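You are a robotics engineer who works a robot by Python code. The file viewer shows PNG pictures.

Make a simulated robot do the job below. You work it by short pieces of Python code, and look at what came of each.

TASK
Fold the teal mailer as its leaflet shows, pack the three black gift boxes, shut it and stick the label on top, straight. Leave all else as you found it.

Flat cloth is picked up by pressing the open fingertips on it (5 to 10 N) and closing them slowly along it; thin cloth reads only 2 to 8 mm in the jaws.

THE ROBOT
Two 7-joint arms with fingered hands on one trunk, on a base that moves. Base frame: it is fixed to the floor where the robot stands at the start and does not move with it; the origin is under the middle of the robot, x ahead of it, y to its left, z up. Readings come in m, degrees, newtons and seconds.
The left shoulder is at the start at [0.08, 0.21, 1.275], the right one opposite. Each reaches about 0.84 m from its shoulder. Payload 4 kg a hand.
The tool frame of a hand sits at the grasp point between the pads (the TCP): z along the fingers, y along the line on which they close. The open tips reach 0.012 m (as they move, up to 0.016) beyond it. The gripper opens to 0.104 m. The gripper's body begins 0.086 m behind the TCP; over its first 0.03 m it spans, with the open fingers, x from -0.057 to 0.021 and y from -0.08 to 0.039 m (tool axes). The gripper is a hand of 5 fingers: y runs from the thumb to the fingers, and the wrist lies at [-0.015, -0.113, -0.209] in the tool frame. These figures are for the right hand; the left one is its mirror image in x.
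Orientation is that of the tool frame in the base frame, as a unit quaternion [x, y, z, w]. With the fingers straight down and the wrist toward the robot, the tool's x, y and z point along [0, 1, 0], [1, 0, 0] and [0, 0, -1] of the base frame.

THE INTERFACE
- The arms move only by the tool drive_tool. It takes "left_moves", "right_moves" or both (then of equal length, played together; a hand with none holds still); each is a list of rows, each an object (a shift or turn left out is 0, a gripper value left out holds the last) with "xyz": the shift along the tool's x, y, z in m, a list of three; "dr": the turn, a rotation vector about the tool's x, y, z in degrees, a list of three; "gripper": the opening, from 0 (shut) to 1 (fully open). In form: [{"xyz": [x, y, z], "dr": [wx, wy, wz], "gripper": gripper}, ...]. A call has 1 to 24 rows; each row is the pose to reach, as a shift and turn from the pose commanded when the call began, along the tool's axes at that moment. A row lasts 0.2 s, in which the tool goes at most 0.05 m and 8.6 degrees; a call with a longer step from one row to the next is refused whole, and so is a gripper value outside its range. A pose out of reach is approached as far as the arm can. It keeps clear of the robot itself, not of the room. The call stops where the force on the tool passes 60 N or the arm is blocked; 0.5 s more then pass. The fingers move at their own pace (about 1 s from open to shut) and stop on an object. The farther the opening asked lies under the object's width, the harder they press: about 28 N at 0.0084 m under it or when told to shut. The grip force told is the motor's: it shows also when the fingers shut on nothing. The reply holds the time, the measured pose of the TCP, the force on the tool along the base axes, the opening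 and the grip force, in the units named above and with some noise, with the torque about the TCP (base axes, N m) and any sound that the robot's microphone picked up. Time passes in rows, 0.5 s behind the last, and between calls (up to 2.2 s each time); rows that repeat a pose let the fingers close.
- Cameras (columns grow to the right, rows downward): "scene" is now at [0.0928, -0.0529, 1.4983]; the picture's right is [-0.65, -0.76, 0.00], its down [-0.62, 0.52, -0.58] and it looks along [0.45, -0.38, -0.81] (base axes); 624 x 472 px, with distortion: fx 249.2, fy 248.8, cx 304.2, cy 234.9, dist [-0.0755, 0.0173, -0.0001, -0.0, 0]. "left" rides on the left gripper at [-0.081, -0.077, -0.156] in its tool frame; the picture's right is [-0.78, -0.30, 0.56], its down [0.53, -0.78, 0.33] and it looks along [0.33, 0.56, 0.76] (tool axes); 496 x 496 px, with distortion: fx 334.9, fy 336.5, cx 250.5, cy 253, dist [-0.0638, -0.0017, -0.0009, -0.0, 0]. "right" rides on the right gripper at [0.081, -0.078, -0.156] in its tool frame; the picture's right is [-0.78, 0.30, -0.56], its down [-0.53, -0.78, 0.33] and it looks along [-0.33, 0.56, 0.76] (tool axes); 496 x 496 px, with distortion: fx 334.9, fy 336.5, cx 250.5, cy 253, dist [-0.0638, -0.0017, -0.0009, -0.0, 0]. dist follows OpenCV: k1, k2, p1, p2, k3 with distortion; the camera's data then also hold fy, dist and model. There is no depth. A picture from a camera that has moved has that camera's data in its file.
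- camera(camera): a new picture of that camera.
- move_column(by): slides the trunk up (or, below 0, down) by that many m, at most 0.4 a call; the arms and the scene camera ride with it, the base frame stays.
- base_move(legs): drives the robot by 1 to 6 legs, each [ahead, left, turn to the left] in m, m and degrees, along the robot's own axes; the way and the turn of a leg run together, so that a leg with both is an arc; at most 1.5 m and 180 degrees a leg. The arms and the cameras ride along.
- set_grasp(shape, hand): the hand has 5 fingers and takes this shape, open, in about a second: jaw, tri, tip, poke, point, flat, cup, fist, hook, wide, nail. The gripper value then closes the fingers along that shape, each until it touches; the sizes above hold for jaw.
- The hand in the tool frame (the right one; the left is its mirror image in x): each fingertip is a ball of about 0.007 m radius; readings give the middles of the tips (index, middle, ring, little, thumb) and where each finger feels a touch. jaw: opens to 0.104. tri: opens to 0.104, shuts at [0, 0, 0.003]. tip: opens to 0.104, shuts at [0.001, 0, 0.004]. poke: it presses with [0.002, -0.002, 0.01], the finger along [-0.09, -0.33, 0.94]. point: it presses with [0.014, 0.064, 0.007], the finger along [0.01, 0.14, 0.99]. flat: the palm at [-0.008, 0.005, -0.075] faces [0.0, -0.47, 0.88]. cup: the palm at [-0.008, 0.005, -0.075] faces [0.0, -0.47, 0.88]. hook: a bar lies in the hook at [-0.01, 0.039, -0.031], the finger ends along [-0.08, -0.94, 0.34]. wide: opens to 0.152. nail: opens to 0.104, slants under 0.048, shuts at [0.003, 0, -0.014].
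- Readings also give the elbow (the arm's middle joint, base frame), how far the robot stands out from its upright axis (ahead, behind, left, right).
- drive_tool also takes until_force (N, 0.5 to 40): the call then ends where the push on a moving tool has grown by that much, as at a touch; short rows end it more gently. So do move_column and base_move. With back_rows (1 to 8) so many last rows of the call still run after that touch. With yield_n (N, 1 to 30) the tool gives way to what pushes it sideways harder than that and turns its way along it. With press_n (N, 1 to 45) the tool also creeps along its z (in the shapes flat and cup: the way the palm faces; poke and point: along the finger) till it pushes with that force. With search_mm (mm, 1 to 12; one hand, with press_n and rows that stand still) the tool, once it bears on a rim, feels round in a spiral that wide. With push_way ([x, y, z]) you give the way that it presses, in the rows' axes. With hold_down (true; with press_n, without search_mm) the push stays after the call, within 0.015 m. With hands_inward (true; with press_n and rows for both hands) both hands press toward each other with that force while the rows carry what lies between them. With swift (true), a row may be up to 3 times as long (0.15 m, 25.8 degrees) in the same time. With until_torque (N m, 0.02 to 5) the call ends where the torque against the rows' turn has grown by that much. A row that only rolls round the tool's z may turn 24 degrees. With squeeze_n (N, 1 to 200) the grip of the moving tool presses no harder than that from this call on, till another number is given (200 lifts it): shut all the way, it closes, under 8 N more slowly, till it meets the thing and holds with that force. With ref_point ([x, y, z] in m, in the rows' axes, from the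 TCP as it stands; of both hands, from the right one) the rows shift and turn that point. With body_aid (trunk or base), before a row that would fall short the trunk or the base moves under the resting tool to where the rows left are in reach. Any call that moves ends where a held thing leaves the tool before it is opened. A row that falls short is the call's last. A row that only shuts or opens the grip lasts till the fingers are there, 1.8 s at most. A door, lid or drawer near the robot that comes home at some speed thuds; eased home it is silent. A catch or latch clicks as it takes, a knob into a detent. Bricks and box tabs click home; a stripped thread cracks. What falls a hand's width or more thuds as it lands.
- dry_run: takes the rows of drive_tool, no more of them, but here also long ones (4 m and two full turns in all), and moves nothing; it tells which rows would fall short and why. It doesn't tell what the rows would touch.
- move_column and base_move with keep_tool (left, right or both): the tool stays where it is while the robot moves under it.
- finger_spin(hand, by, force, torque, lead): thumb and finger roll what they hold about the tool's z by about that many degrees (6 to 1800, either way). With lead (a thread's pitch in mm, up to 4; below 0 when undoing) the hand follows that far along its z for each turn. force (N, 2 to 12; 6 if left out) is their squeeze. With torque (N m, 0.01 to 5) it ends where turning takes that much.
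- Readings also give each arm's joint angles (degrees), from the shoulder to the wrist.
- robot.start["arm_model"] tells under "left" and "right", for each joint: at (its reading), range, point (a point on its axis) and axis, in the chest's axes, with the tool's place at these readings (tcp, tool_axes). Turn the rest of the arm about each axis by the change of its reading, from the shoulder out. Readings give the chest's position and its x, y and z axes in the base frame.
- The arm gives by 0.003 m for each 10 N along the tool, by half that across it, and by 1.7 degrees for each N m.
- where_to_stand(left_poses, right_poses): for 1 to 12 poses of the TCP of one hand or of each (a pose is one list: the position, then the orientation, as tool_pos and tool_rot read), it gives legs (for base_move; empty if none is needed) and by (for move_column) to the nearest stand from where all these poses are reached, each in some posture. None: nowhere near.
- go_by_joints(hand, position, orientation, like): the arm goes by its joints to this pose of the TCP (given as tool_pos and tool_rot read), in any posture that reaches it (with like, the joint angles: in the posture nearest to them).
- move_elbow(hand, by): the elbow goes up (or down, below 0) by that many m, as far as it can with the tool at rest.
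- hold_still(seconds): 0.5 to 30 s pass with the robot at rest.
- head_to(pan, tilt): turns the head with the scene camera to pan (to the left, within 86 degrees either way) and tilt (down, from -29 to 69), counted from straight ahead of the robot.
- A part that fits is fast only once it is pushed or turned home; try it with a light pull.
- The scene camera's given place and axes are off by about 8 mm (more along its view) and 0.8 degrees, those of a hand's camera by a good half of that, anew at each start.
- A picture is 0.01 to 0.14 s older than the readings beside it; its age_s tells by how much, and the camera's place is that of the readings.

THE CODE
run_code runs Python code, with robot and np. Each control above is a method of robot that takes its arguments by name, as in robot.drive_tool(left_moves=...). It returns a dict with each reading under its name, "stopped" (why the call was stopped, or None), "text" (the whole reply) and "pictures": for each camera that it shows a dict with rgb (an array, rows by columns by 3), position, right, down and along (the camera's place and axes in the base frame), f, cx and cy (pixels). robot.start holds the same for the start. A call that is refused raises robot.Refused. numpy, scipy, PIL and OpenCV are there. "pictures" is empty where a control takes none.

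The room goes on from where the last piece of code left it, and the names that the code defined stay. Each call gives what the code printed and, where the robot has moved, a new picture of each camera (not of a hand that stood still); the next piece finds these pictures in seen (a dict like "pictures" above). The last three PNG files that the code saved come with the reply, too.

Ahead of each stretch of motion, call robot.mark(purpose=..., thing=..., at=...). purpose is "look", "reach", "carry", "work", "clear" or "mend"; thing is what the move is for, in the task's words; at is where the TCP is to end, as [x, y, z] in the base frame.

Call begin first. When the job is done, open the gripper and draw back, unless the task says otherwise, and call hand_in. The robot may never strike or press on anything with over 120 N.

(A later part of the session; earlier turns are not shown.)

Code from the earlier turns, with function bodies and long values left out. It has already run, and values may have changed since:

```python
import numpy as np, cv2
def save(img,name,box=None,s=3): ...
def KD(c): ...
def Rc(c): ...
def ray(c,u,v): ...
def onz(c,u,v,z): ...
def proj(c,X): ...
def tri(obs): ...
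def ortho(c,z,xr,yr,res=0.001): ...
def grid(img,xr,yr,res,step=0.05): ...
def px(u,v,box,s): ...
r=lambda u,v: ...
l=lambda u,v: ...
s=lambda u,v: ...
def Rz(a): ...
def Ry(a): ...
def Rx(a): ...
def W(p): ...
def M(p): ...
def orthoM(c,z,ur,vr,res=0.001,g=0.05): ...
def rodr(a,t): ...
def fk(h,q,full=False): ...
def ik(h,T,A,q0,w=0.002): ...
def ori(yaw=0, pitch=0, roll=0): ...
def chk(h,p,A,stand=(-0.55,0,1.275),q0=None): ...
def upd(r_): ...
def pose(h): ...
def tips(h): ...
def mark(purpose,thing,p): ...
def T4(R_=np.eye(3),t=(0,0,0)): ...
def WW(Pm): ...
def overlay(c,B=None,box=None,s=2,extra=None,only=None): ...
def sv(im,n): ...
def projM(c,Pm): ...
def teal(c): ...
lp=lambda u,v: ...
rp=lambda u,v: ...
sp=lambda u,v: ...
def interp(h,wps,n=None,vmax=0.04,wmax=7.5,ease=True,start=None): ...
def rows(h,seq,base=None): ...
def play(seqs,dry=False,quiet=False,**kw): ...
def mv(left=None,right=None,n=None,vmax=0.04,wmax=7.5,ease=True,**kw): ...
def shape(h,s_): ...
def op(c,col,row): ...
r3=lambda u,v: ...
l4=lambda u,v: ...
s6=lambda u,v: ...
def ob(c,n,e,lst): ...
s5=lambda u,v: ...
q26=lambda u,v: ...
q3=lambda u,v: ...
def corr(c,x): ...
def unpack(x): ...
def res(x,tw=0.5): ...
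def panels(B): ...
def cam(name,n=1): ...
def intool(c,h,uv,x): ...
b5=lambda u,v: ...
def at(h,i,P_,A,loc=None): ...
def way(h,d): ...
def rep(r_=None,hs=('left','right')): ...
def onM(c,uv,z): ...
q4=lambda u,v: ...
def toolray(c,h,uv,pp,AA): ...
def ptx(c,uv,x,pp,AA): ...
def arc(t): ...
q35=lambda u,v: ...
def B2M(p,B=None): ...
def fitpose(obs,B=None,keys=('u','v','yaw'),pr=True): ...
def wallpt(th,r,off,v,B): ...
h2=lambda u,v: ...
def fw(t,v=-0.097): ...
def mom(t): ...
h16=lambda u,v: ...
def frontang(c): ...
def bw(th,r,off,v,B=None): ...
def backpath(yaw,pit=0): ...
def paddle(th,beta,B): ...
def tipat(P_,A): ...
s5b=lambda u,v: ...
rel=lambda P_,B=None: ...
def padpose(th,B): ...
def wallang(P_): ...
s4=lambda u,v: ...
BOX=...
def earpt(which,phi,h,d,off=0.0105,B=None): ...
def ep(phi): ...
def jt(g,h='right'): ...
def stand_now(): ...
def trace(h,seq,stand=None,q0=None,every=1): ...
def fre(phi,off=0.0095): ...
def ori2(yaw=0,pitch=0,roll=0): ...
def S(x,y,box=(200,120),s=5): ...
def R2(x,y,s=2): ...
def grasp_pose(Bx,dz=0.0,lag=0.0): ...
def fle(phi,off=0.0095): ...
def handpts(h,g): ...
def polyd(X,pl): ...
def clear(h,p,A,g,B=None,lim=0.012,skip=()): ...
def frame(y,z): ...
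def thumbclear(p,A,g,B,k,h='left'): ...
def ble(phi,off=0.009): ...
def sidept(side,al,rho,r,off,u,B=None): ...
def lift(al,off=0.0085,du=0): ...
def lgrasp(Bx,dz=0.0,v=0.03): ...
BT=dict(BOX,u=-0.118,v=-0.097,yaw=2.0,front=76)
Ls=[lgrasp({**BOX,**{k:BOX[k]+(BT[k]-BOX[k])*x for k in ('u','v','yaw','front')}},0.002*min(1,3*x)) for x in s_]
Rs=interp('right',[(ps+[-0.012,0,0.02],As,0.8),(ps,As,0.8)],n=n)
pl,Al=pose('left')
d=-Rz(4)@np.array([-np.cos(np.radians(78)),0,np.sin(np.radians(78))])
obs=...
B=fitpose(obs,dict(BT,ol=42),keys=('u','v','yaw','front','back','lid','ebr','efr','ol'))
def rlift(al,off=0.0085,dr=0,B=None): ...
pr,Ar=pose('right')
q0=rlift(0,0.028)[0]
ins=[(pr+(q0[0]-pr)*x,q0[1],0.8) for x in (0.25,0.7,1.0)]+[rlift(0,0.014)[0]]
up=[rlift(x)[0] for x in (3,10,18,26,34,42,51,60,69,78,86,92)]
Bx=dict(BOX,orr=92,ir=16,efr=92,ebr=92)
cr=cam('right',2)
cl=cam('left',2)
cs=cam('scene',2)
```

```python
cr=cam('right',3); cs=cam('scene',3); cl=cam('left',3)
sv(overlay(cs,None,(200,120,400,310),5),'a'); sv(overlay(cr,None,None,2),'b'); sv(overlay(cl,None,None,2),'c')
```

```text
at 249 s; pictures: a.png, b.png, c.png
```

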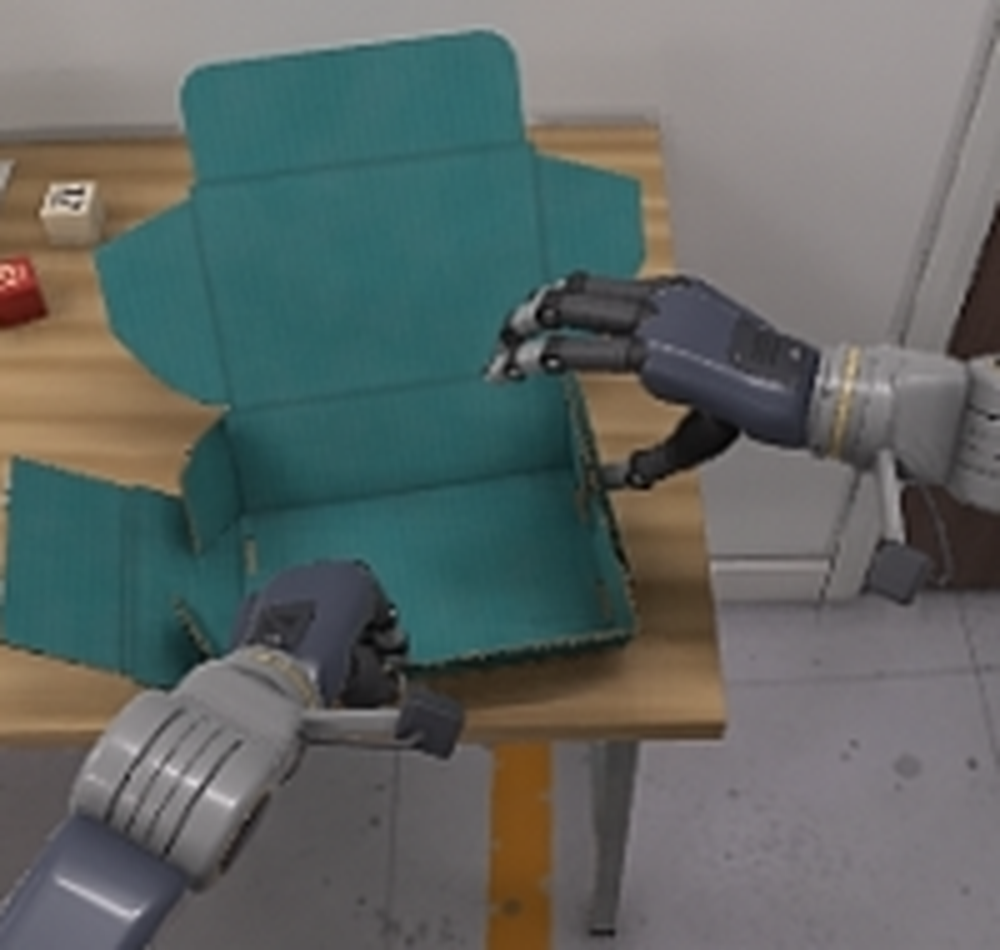

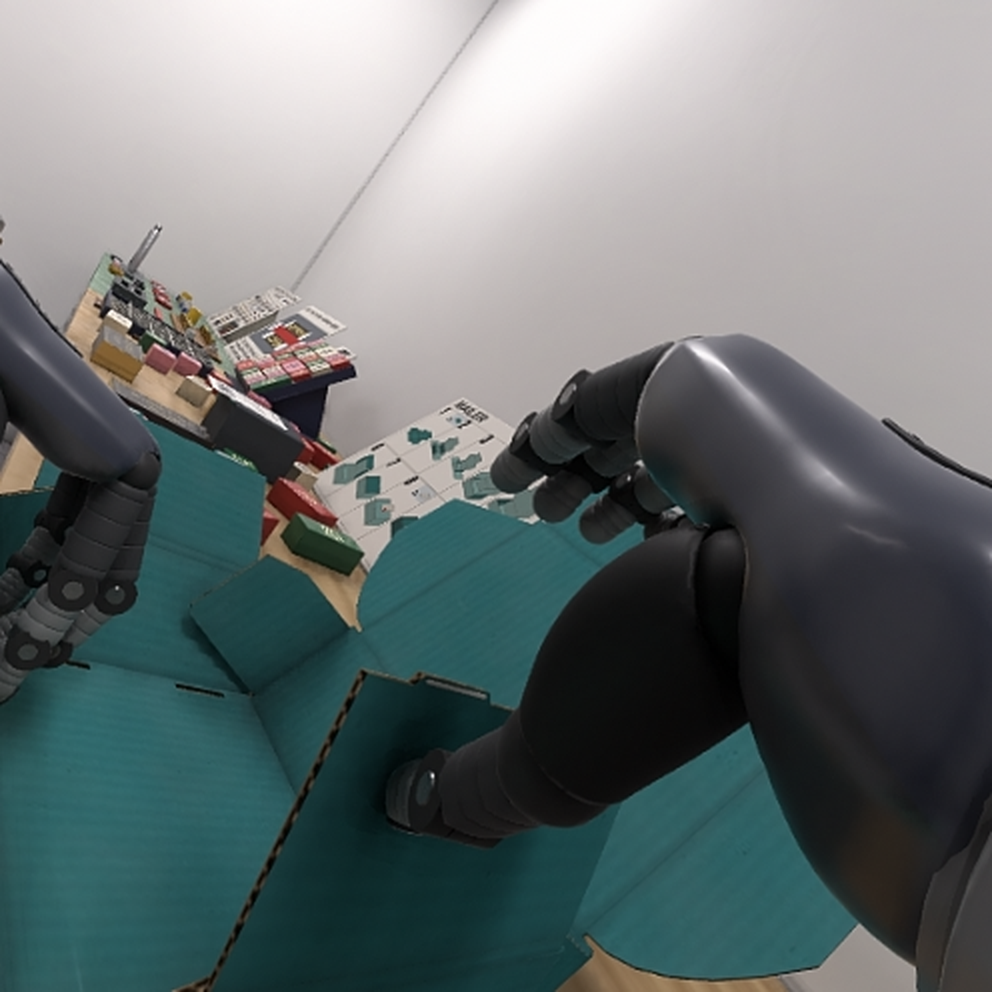

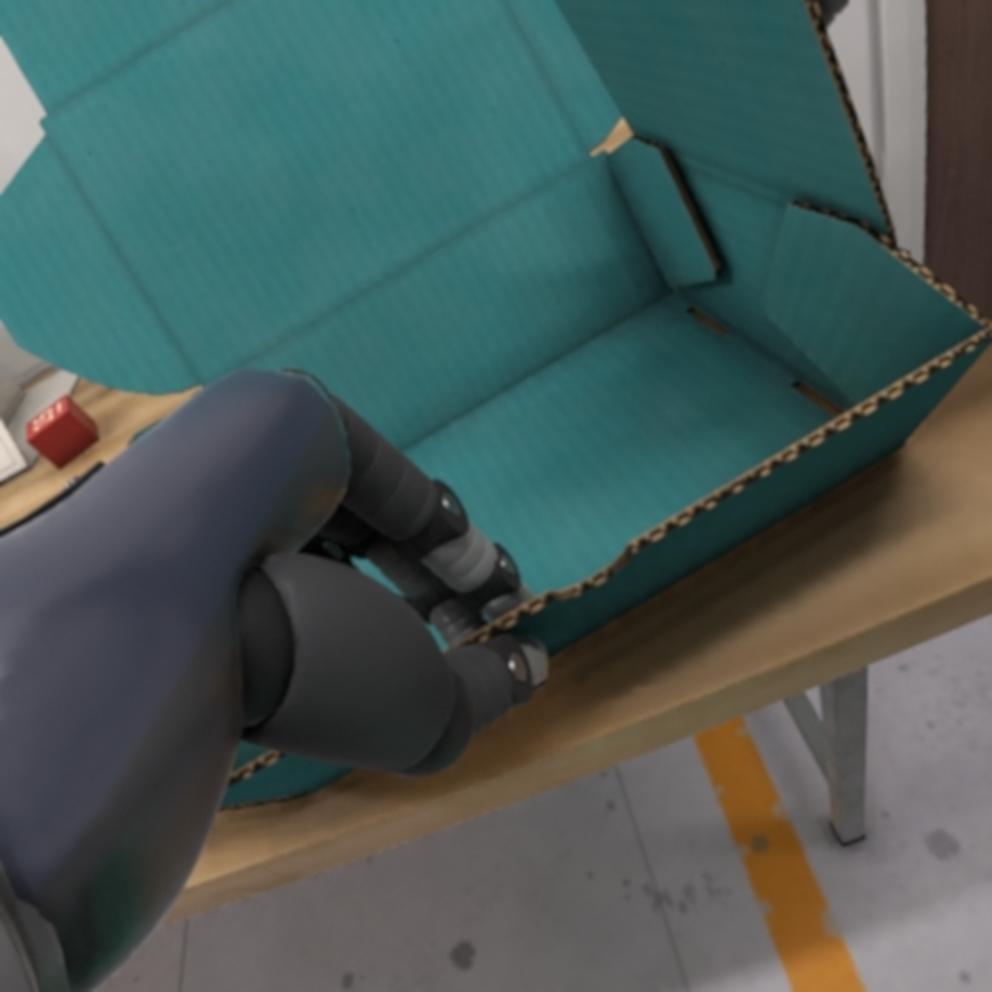

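```python
obs=[(cs,S(14,456),'il',2),(cs,S(95,252),'fl',5),(cs,S(638,181),'fr',5),(cs,S(251,557),'slot0','c'),
     (cl,R2(707,321),'slot1','c'),(cl,R2(632,550),'front',6),(cl,R2(545,598),'front',3),(cl,R2(606,155),'back',3),(cl,R2(720,276),'ebr',1),(cl,R2(795,204),'efr',2),(cl,R2(908,444),'floor',0),(cl,R2(894,238),'ir',0),
     (cr,R2(200,690),'slot0','c'),(cr,R2(363,671),'ir',3),(cr,R2(252,696),'floor',2),(cr,R2(461,500),'fl',5),(cr,R2(189,608),'ebl',1),(cr,R2(209,984),'ir',0),(cr,R2(589,957),'orr',2)]
B=fitpose(obs,dict(BOX,orr=90,ir=10,efr=92,ebr=92,roll=0,pitch=0),keys=('u','v','yaw','front','back','lid','ebr','efr','ol','orr','ir','ebl'))
sv(overlay(cl,B,None,2,only=['back','ebr','front','efr','floor','orr','ir']),'c'); sv(overlay(cr,B,None,2,only=['back','ebl','front','floor','orr','ir','ol','il']),'b')
BOX.update({k:B[k] for k in ('u','v','yaw','front','back','lid','ebr','efr','ol','orr','ir','ebl')})
print(np.round(rel(tips('left')),4),rel(pose('left')[0])); print(np.round(rel(tips('right')),4))
```

```text
{'u': np.float64(-0.1033), 'v': np.float64(-0.085), 'yaw': np.float64(9.0448), 'front': np.float64(64.1072), 'back': np.float64(60.771), 'lid': np.float64(-3.4733), 'ebr': np.float64(95.1777), 'efr': np.float64(94.1771), 'ol': np.float64(35.2664), 'orr': np.float64(91.2169), 'ir': np.float64(13.3452), 'ebl': np.float64(72.9403)} res [ -1.   -0.4   0.   -1.3   1.3  -0.4  -0.3  -1.2   1.8   0.4  -0.4   0.1
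   2.4  -0.3   0.1  -3.3   0.1   0.1  -0.4  -0.7  -2.8   1.3   0.8  -3.9
   1.   -0.3   0.7  -1.9  -0.1  -0.4  -2.7   0.3   0.8  -0.1  -0.4   0.5
 -13.6  -6.4]
[[-0.0946  0.0212  0.8508]
 [-0.0918  0.0366  0.8489]
 [-0.0917  0.0527  0.8459]
 [-0.0923  0.0709  0.8534]
 [-0.106   0.0282  0.8486]] [-0.0983  0.0275  0.8527]
[[-0.0226 -0.0538  1.0133]
 [-0.0074 -0.0616  1.0125]
 [ 0.0072 -0.0708  1.0157]
 [ 0.0136 -0.0878  1.0265]
 [-0.0443 -0.1123  0.9389]]
at 249 s; pictures: c.png, b.png
```

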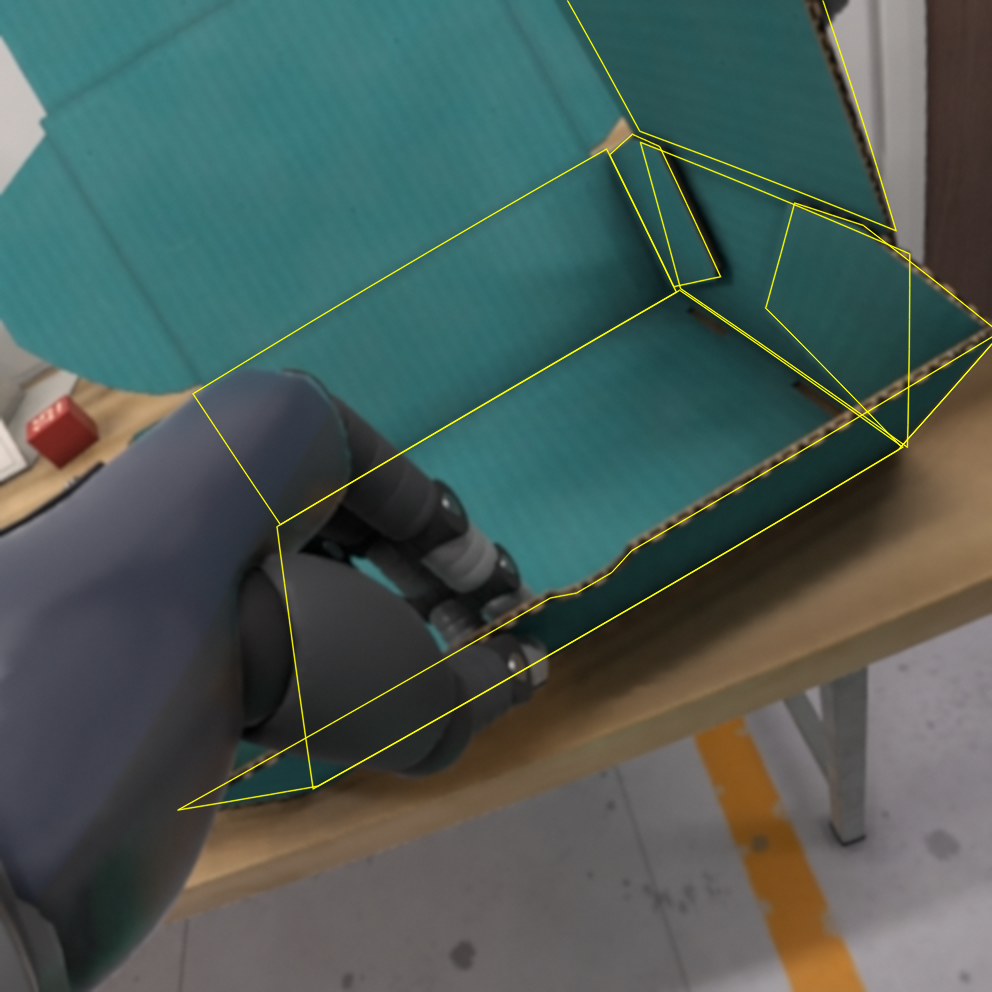

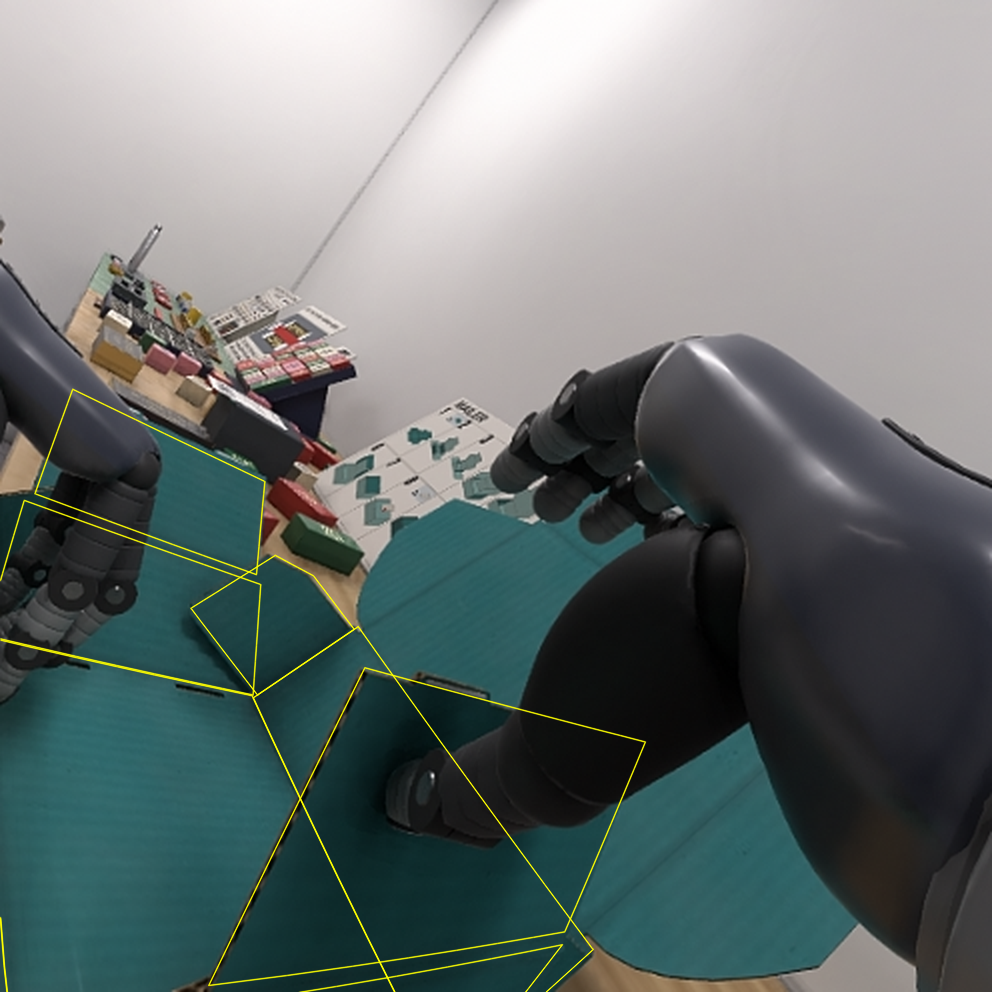

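```python
pl,Al=pose('left')
Rb=Rz(BOX['yaw'])
def lrow(x):
    dp=Rb@np.array([0.010*x,0,0])+[0,0,0.004+0.006*min(1,1.6*x)]
    return (pl+dp, Rb@Ry(11*x)@Rb.T@Al, None)
mark('mend','front wall of the mailer',lrow(1)[0])
r_=play({'left':[lrow(x) for x in (0.1,0.35,0.65,0.9,1.0)]})
cl=cam('left',2); sv(overlay(cl,dict(BOX,front=80),None,2,only=['back','ebr','front','efr','floor','orr','ir']),'c'); rep(None,('right',))
```

```text
t 250.2 stopped: None
  > left_touch: [[-0.0041, 0.0001, 0.0054], [0.0111, -0.001, 0.0031], [0.0268, -0.0026, 0.0014], -, [0.0002, -0.0045, 0.0011]]
  left p [-0.1935 -0.0675  0.8567] z [ 0.04 -0.28 -0.96] y [1.   0.05 0.03] F [ 0.1 -0.6  6.9] op 0.0 gf 22.1 q [-78  12  77  97   2 -60   4]
  right p [-0.1213 -0.1752  0.9784] z [ 0.23  0.74 -0.64] y [0.19 0.61 0.77] F [ 0.5 -1.2  0.1] op 0.0809 gf 0.1 q [  41   62 -104   62    0   47   60]
at 250 s; pictures: scene, left, c.png
```

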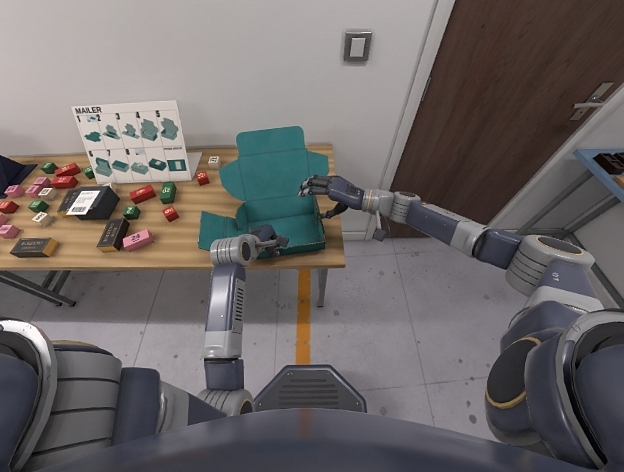

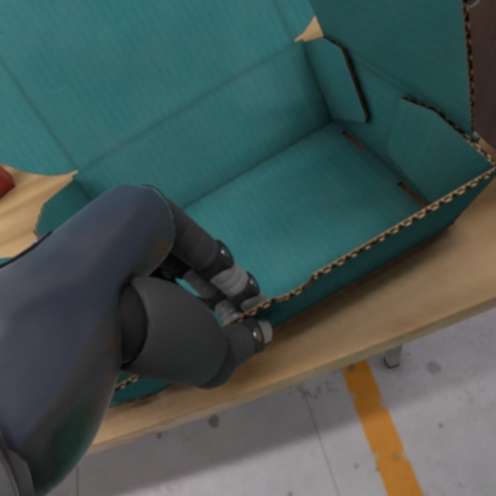

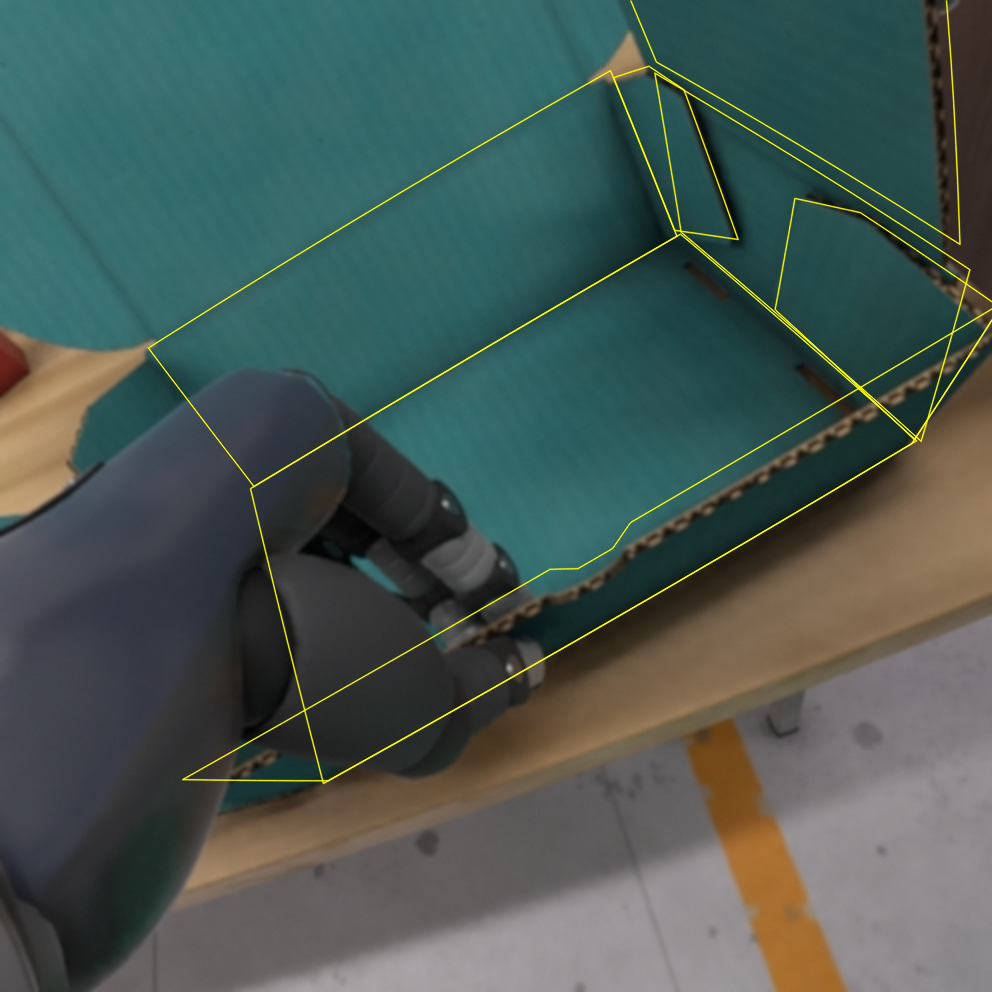

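```python
BOX.update(front=76.5,u=BOX['u']+0.001)
def sori(side,yawrel,pitch,lean=0,B=None):
    B=BOX if B is None else B
    return Rz(B['yaw'])@Ry(-lean)@ori(yawrel*(1 if side=='r' else -1),pitch,0)
def ipt(side,rho,r,u,off=0.0085,al=90,B=None): return sidept(side,al,rho,0.0845+r,off,u,B)
def roll_b(side,rho,al=91):
    h='right' if side=='r' else 'left'
    A=sori(side,np.interp(rho,[14,70],[65,84]),np.interp(rho,[14,55,70],[50,48,40]),np.interp(rho,[14,70],[0,10]))
    g=np.interp(rho,[14,46,58,70],[0.8,0.8,0.45,0.1])
    P_=ipt(side,rho,np.interp(rho,[14,70],[0.054,0.040]),np.interp(rho,[14,70],[-0.043,-0.015]),0.0085,al)
    return (P_-A@jt(g,h)[4],A,g)
def roll_c(side,x,rho=70,al=91):   # pitch down about the thumb till the index lands
    h='right' if side=='r' else 'left'
    A=sori(side,84+6*x,40-22*x,10+2*x); g=0.1
    return (ipt(side,rho,0.040-0.003*x,-0.015,0.0085,al)-A@jt(g,h)[4],A,g)
def roll_d(side,g,pitch,r,rho=70,al=91,u=-0.02):   # index on the inner wall
    h='right' if side=='r' else 'left'
    A=sori(side,90,pitch,12)
    return (ipt(side,rho,r,u,0.0085,al)-A@jt(g,h)[0],A,g)
def show(side,s_,rho,al=91,**kw):
    h='right' if side=='r' else 'left'; p,A,g=s_
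    Bx=dict(BOX,**({'orr':al,'ir':rho} if side=='r' else {'ol':al,'il':rho}),**kw)
    T=rel(p+jt(g,h)@A.T); sg=1 if side=='r' else -1
    f=lambda t:(round(t[0],3),round(0.1227+sg*t[1],4),round(t[2]-0.8025,4))
    Pn=panels(Bx); k='ir' if side=='r' else 'il'
    dd=np.round((polyd(p+jt(g,h)@A.T,Pn[k])-0.007)*1000).astype(int)
    print(rho,'idx',tuple(map(float,f(T[0]))),'th',tuple(map(float,f(T[4]))),'g',round(g,2),dd.tolist(),clear(h,p,A,g,Bx,lim=0.008))
for rho in (14,30,46,52,58,64,70): show('r',roll_b('r',rho),rho)
for x in (0.5,1): show('r',roll_c('r',x),70)
for g,pt_,r in ((0.1,17,0.061),(0.3,16,0.058),(0.5,17,0.055),(0.56,27,0.054),(0.55,37,0.053)): show('r',roll_d('r',g,pt_,r),70)
```

```text
14 idx (-0.021, 0.0684, 0.2134) th (-0.043, 0.008, 0.1388) g 0.8 [64, 59, 57, 60, 0] {'ir': ('th_t', 0)}
30 idx (-0.023, 0.0847, 0.2059) th (-0.035, 0.0215, 0.1315) g 0.8 [62, 59, 59, 63, 0] {'ir': ('th_t', 0)}
46 idx (-0.024, 0.0971, 0.195) th (-0.027, 0.0317, 0.1215) g 0.8 [61, 60, 62, 68, 0] {'ir': ('th_t', 0)}
52 idx (-0.026, 0.0888, 0.1765) th (-0.024, 0.0346, 0.1174) g 0.62 [44, 44, 47, 57, 0] {'ir': ('th_t', 0)}
58 idx (-0.025, 0.0807, 0.157) th (-0.021, 0.0369, 0.1131) g 0.45 [27, 28, 33, 46, 0] {'ir': ('th_t', 0)}
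64 idx (-0.024, 0.0718, 0.1373) th (-0.018, 0.0388, 0.1087) g 0.28 [13, 16, 23, 38, 0] {'ir': ('th_t', 0)}
70 idx (-0.022, 0.0607, 0.119) th (-0.015, 0.0401, 0.1044) g 0.1 [7, 10, 18, 33, 0] {'ir': ('th_t', 0)}
70 idx (-0.022, 0.0616, 0.1142) th (-0.015, 0.0386, 0.1039) g 0.1 [2, 5, 13, 28, 0] {'ir': ('th_t', 0)}
70 idx (-0.022, 0.0617, 0.1089) th (-0.015, 0.0372, 0.1034) g 0.1 [-3, 0, 7, 23, 0] {'ir': ('idx_t', -3)}
70 idx (-0.02, 0.0599, 0.1112) th (-0.013, 0.0353, 0.1061) g 0.1 [0, 3, 10, 26, 3] {'ir': ('idx_t', 0)}
70 idx (-0.02, 0.0571, 0.1102) th (-0.012, 0.0124, 0.1) g 0.3 [0, 3, 10, 27, 5] {'ir': ('idx_t', 0)}
70 idx (-0.02, 0.0542, 0.1092) th (-0.01, -0.0101, 0.0923) g 0.5 [0, 3, 10, 28, 9] {'ir': ('idx_t', 0)}
70 idx (-0.02, 0.0533, 0.1089) th (-0.007, -0.0124, 0.0785) g 0.56 [0, 3, 10, 28, 10] {'orr': ('th_t', 5), 'ir': ('idx_t', 0)}
70 idx (-0.02, 0.0524, 0.1086) th (-0.005, -0.0059, 0.0681) g 0.55 [0, 3, 10, 28, 10] {'orr': ('th_t', -1), 'ir': ('idx_t', 0)}
at 250 s; pictures: none, as the robot has not moved
```

```python
Rs=[roll_b('r',x) for x in (19,28,37,46,52,57,62,66,70)]+[roll_c('r',x) for x in (0.3,0.62)]+[roll_d('r',*a) for a in ((0.1,19,0.061),(0.25,16.5,0.059),(0.42,16,0.056),(0.55,19,0.055),(0.58,25.5,0.054),(0.58,32,0.053),(0.56,37,0.053))]
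pl,Al=pose('left'); Rb=Rz(BOX['yaw'])
Ls=[(pl+Rb@np.array([0.005*x,0,0])+[0,0,0.0005*x],Rb@Ry(3*x)@Rb.T@Al,None) for x in np.minimum(1,np.arange(1,len(Rs)+1)/4)]
play({'right':Rs,'left':Ls},dry=True)
mark('work','right inner wall of the mailer',Rs[-1][0])
r_=play({'right':Rs,'left':Ls})
Bx=dict(BOX,orr=91,ir=70,front=81)
cr=cam('right',2); cl=cam('left',2); cs=cam('scene',2)
sv(overlay(cs,Bx,(200,120,400,310),5,only=['orr','ir','floor']),'a')
sv(overlay(cr,Bx,None,1.6,only=['back','ebr','front','efr','floor','orr','ir']),'b')
sv(overlay(cl,Bx,None,1.6,only=['back','ebr','front','efr','floor','orr','ir']),'c')
print(np.round(rel(tips('right')),4))
```

```text
DRY 18 every row is in reach
left fingertips at the last pose, as now bent (base frame): [[0.375, -0.404, 0.852], [0.378, -0.39, 0.849], [0.381, -0.374, 0.847], [0.383, -0.356, 0.854], [0.363, -0.396, 0.853]]
right fingertips at the last pose, as now bent (base frame): [[0.422, -0.498, 0.919], [0.438, -0.5, 0.923], [0.454, -0.503, 0.929], [0.464, -0.514, 0.944], [0.43, -0.579, 0.864]]
t 254.3 stopped: None
  > left_touch: [[-0.0101, 0.0004, 0.0046], [0.011, -0.0014, 0.0028], [0.0265, -0.0018, 0.0014], -, [-0.0014, -0.0043, 0.0007]]
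  > right_touch: [[0.0097, 0.0462, 0.011], -, -, -, -]
  right p [-0.0962 -0.1871  0.8966] z [ 0.07  0.6  -0.79] y [-0.25  0.78  0.57] F [0.5 0.2 1.8] op 0.0627 gf 0.0 q [   5   63 -104    2   -6   89   49]
  left p [-0.1891 -0.0654  0.8567] z [-0.01 -0.28 -0.96] y [ 1.    0.05 -0.02] F [-0.4  3.4  5.3] op 0.0 gf 21.7 q [-71  18  74  95  -1 -64   0]
[[-0.0199 -0.065   0.9172]
 [-0.0027 -0.0704  0.9163]
 [ 0.012  -0.0713  0.9239]
 [ 0.0242 -0.0766  0.937 ]
 [-0.0045 -0.1313  0.872 ]]
at 255 s; pictures: scene, right, left, a.png, b.png, c.png
```

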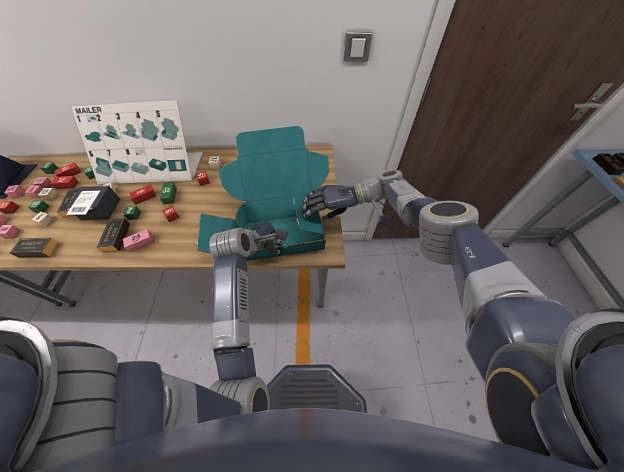

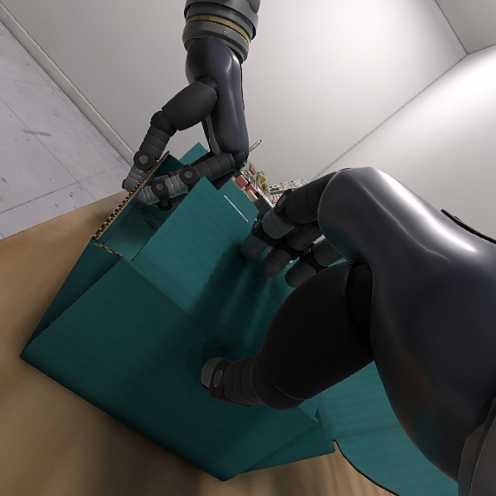

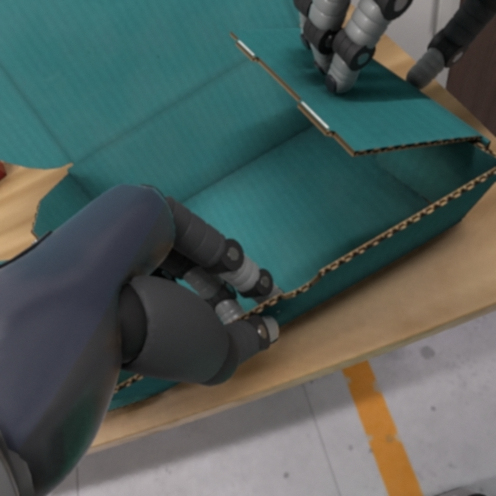

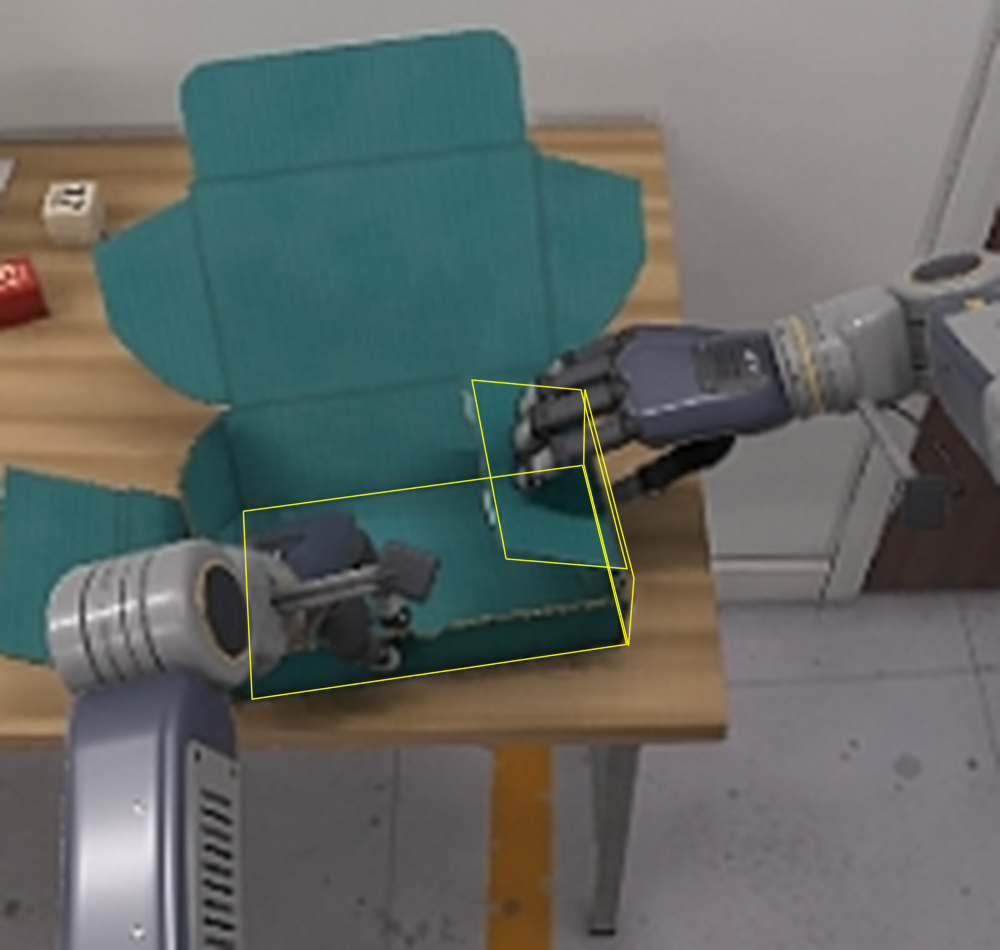

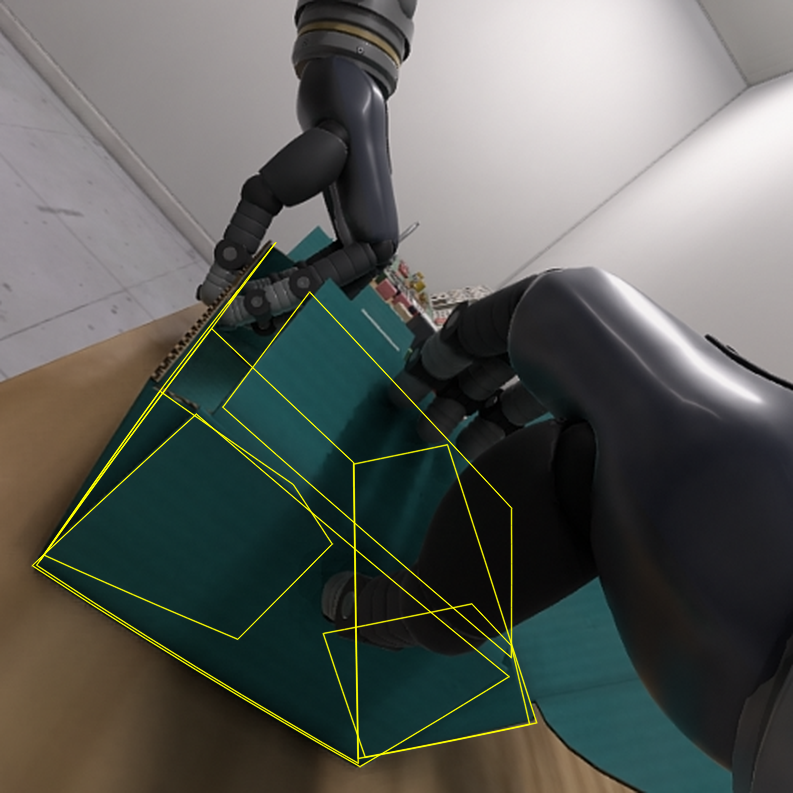

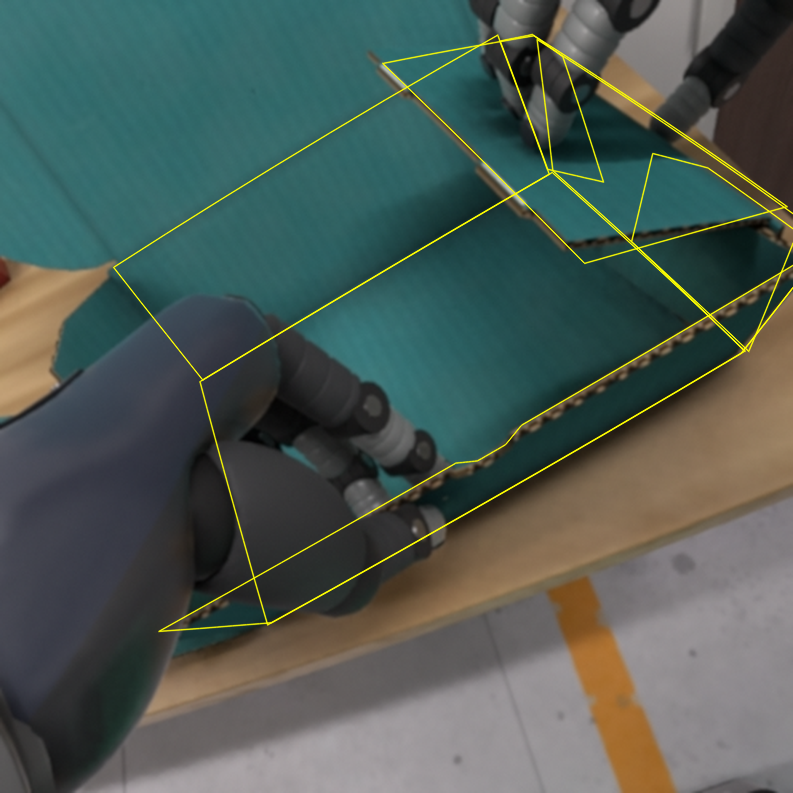

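```python
pr0=pose('right')[0]; pl0=pose('left')[0]
mark('work','right inner wall of the mailer',pr0)
r_=upd(robot.base_move(legs=[[0.08,0,0]],keep_tool='both')); rep(r_)
print(pose('right')[0]-pr0,pose('left')[0]-pl0,stand_now())
cr=cam('right',3); cs=cam('scene',3); cl=cam('left',3)
sv(overlay(cs,None,(170,120,400,320),4.3),'a'); sv(overlay(cr,None,None,2),'b'); sv(overlay(cl,None,None,2),'c')
```

```text
t 258.5 stopped: None
  > left_touch: [[-0.0057, 0.0011, 0.0053], [0.0104, -0.0008, 0.0026], [0.0281, -0.0025, 0.0012], -, [0.0002, -0.0043, 0.0011]]
  > right_touch: [[0.0102, 0.0387, 0.0114], -, -, -, -]
  left p [-0.1886 -0.0669  0.8577] z [-0.01 -0.29 -0.96] y [ 1.    0.05 -0.02] F [1.1 1.2 5.2] op 0.0 gf 21.4 q [-86 -19  58 110   7 -61  42]
  right p [-0.0965 -0.189   0.8966] z [ 0.07  0.61 -0.79] y [-0.25  0.78  0.58] F [ 0.8 -1.6  1.8] op 0.0595 gf 0.0 q [  31   66 -112   49  -10   65   49]
[-0.0003 -0.0019  0.    ] [ 0.0005 -0.0014  0.001 ] (np.float64(-0.6024796410940406), np.float64(-0.157876901592562), np.float64(1.2719999999999998))
at 259 s; pictures: scene, a.png, b.png, c.png
```

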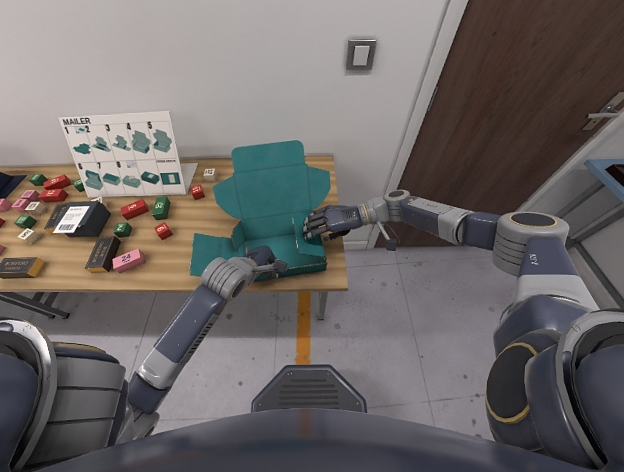

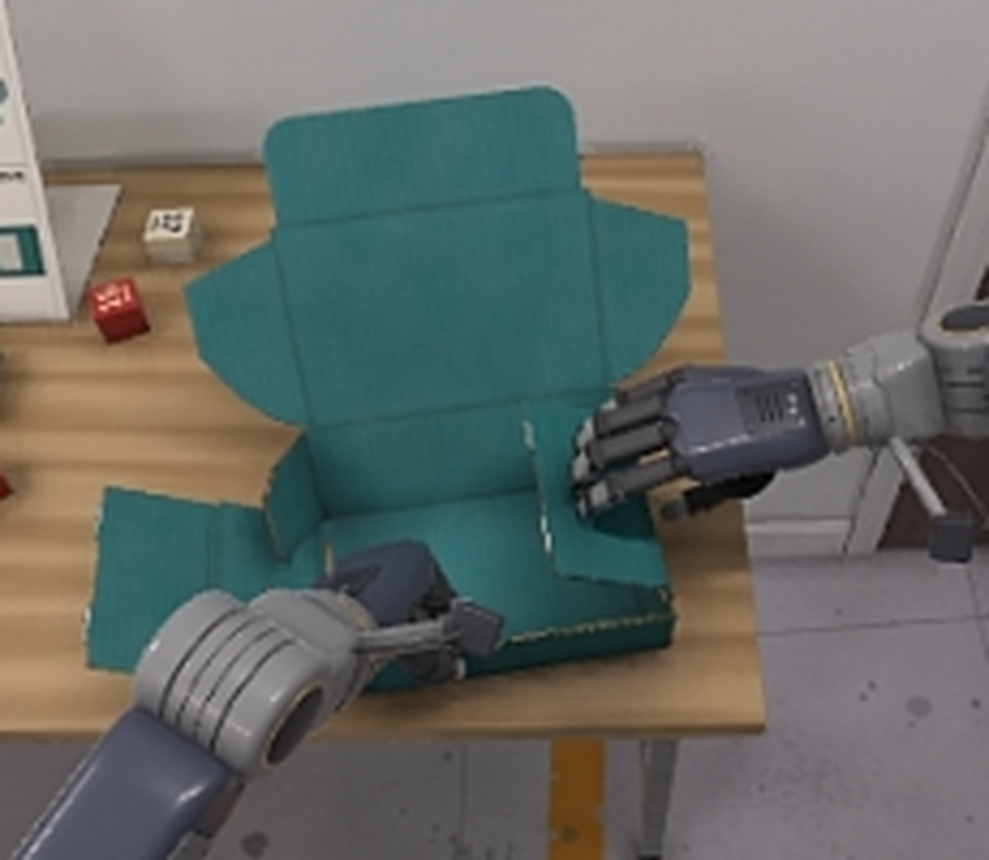

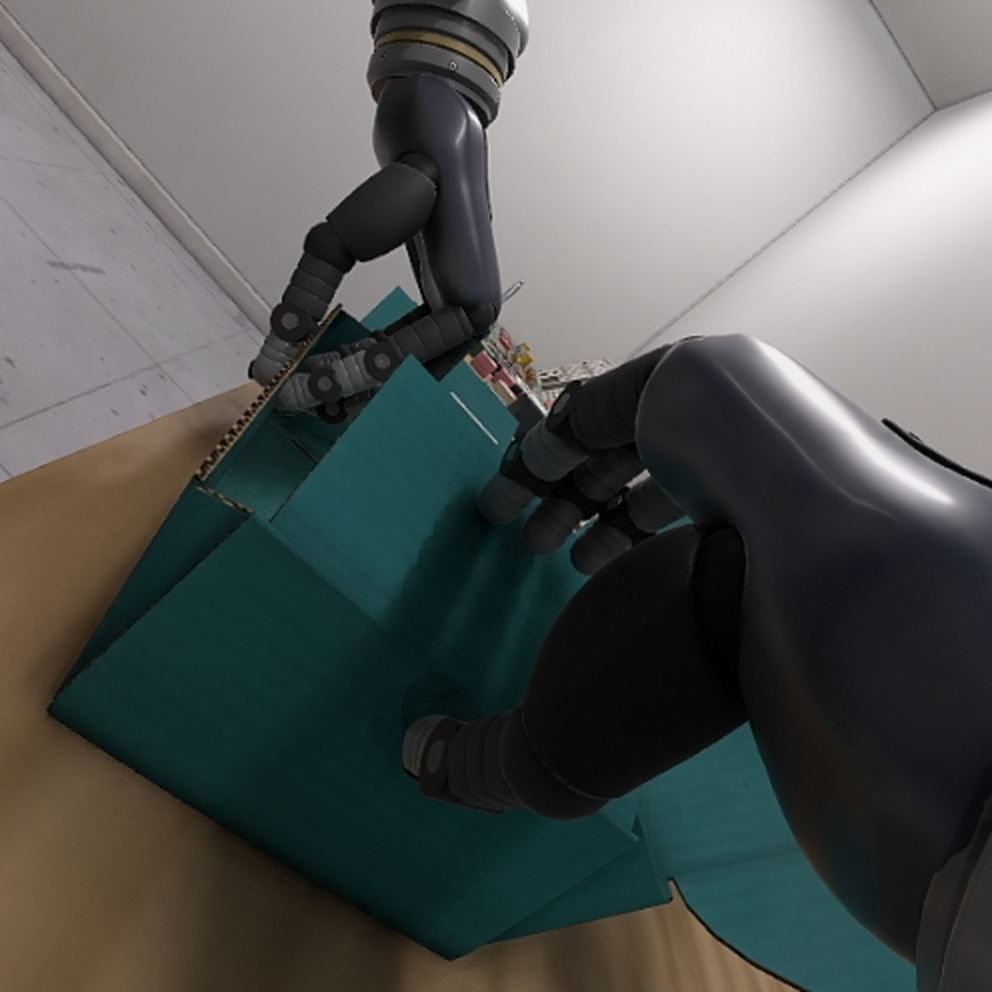

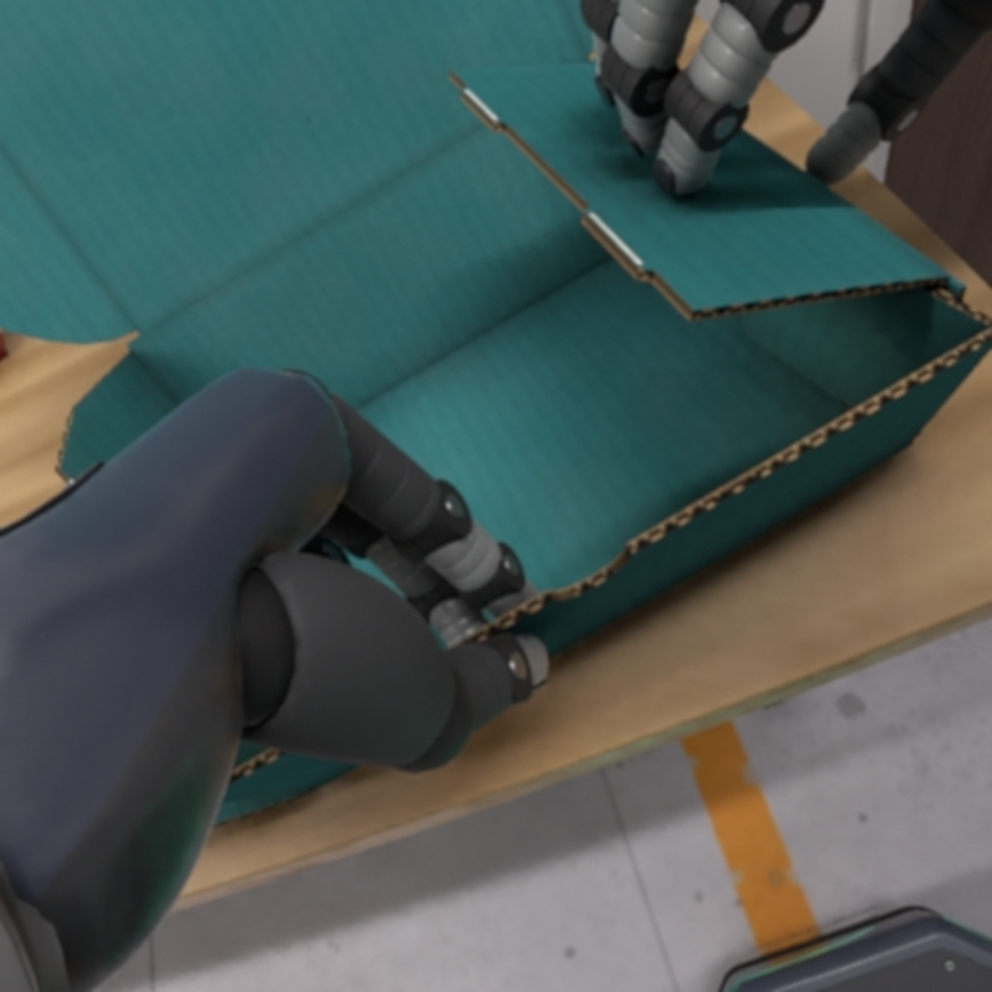

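```python
def S4(x,y): return S(x,y,(170,120),4.3)
obs=[(cs,S4(106,487),'il',2),(cs,S4(87,666),'il',3),(cs,S4(185,289),'fl',5),(cs,S4(686,221),'fr',5),(cs,S4(670,646),'floor',0),(cs,S4(306,430),'back',2),
     (cl,R2(632,550),'front',6),(cl,R2(545,598),'front',3),(cl,R2(131,350),'back',2),(cl,R2(912,446),'floor',0),(cl,R2(947,282),'ir',0),(cl,R2(693,318),'ir',3),(cl,R2(452,75),'ir',2),
     (cr,R2(49,712),'orr',0),(cr,R2(452,961),'orr',1),(cr,R2(254,512),'orr',3),(cr,R2(411,355),'ir',3),(cr,R2(636,839),'orr',2),(cr,R2(671,899),'back',3),(cr,R2(198,478),'front',7)]
B=fitpose(obs,dict(BOX,orr=93,ir=67,front=80),keys=('u','v','yaw','front','back','lid','ol','orr','ir'))
BOX.update({k:B[k] for k in ('u','v','yaw','front','back','lid','ol','orr','ir')})
sv(overlay(cs,BOX,(170,120,400,320),4.3),'a'); sv(overlay(cr,BOX,None,2,only=['back','front','orr','ir']),'b')
print(np.round(rel(tips('right')),4))
```

```text
{'u': np.float64(-0.1011), 'v': np.float64(-0.0836), 'yaw': np.float64(8.2887), 'front': np.float64(77.8186), 'back': np.float64(62.7479), 'lid': np.float64(-2.5346), 'ol': np.float64(28.6369), 'orr': np.float64(93.8688), 'ir': np.float64(62.3725)} res [-0.5 -0.4 -1.   0.   0.6 -1.4  2.3  0.7 -0.2  0.4 -0.  -1.3  1.4 -0.2
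  3.8 -1.  -0.2 -7.6  0.3 -1.4 -0.4 -4.5  0.8  1.3  1.  -3.   2.2 -6.
  1.2 -2.7  3.2 -2.8 -1.3 -0.4  0.2 -2.9  1.4 -0.5  1.  -5.4]
[[-0.0209 -0.0729  0.9138]
 [-0.0038 -0.0736  0.9164]
 [ 0.011  -0.0743  0.9241]
 [ 0.0232 -0.0795  0.9371]
 [-0.0048 -0.1343  0.8718]]
at 259 s; pictures: a.png, b.png
```

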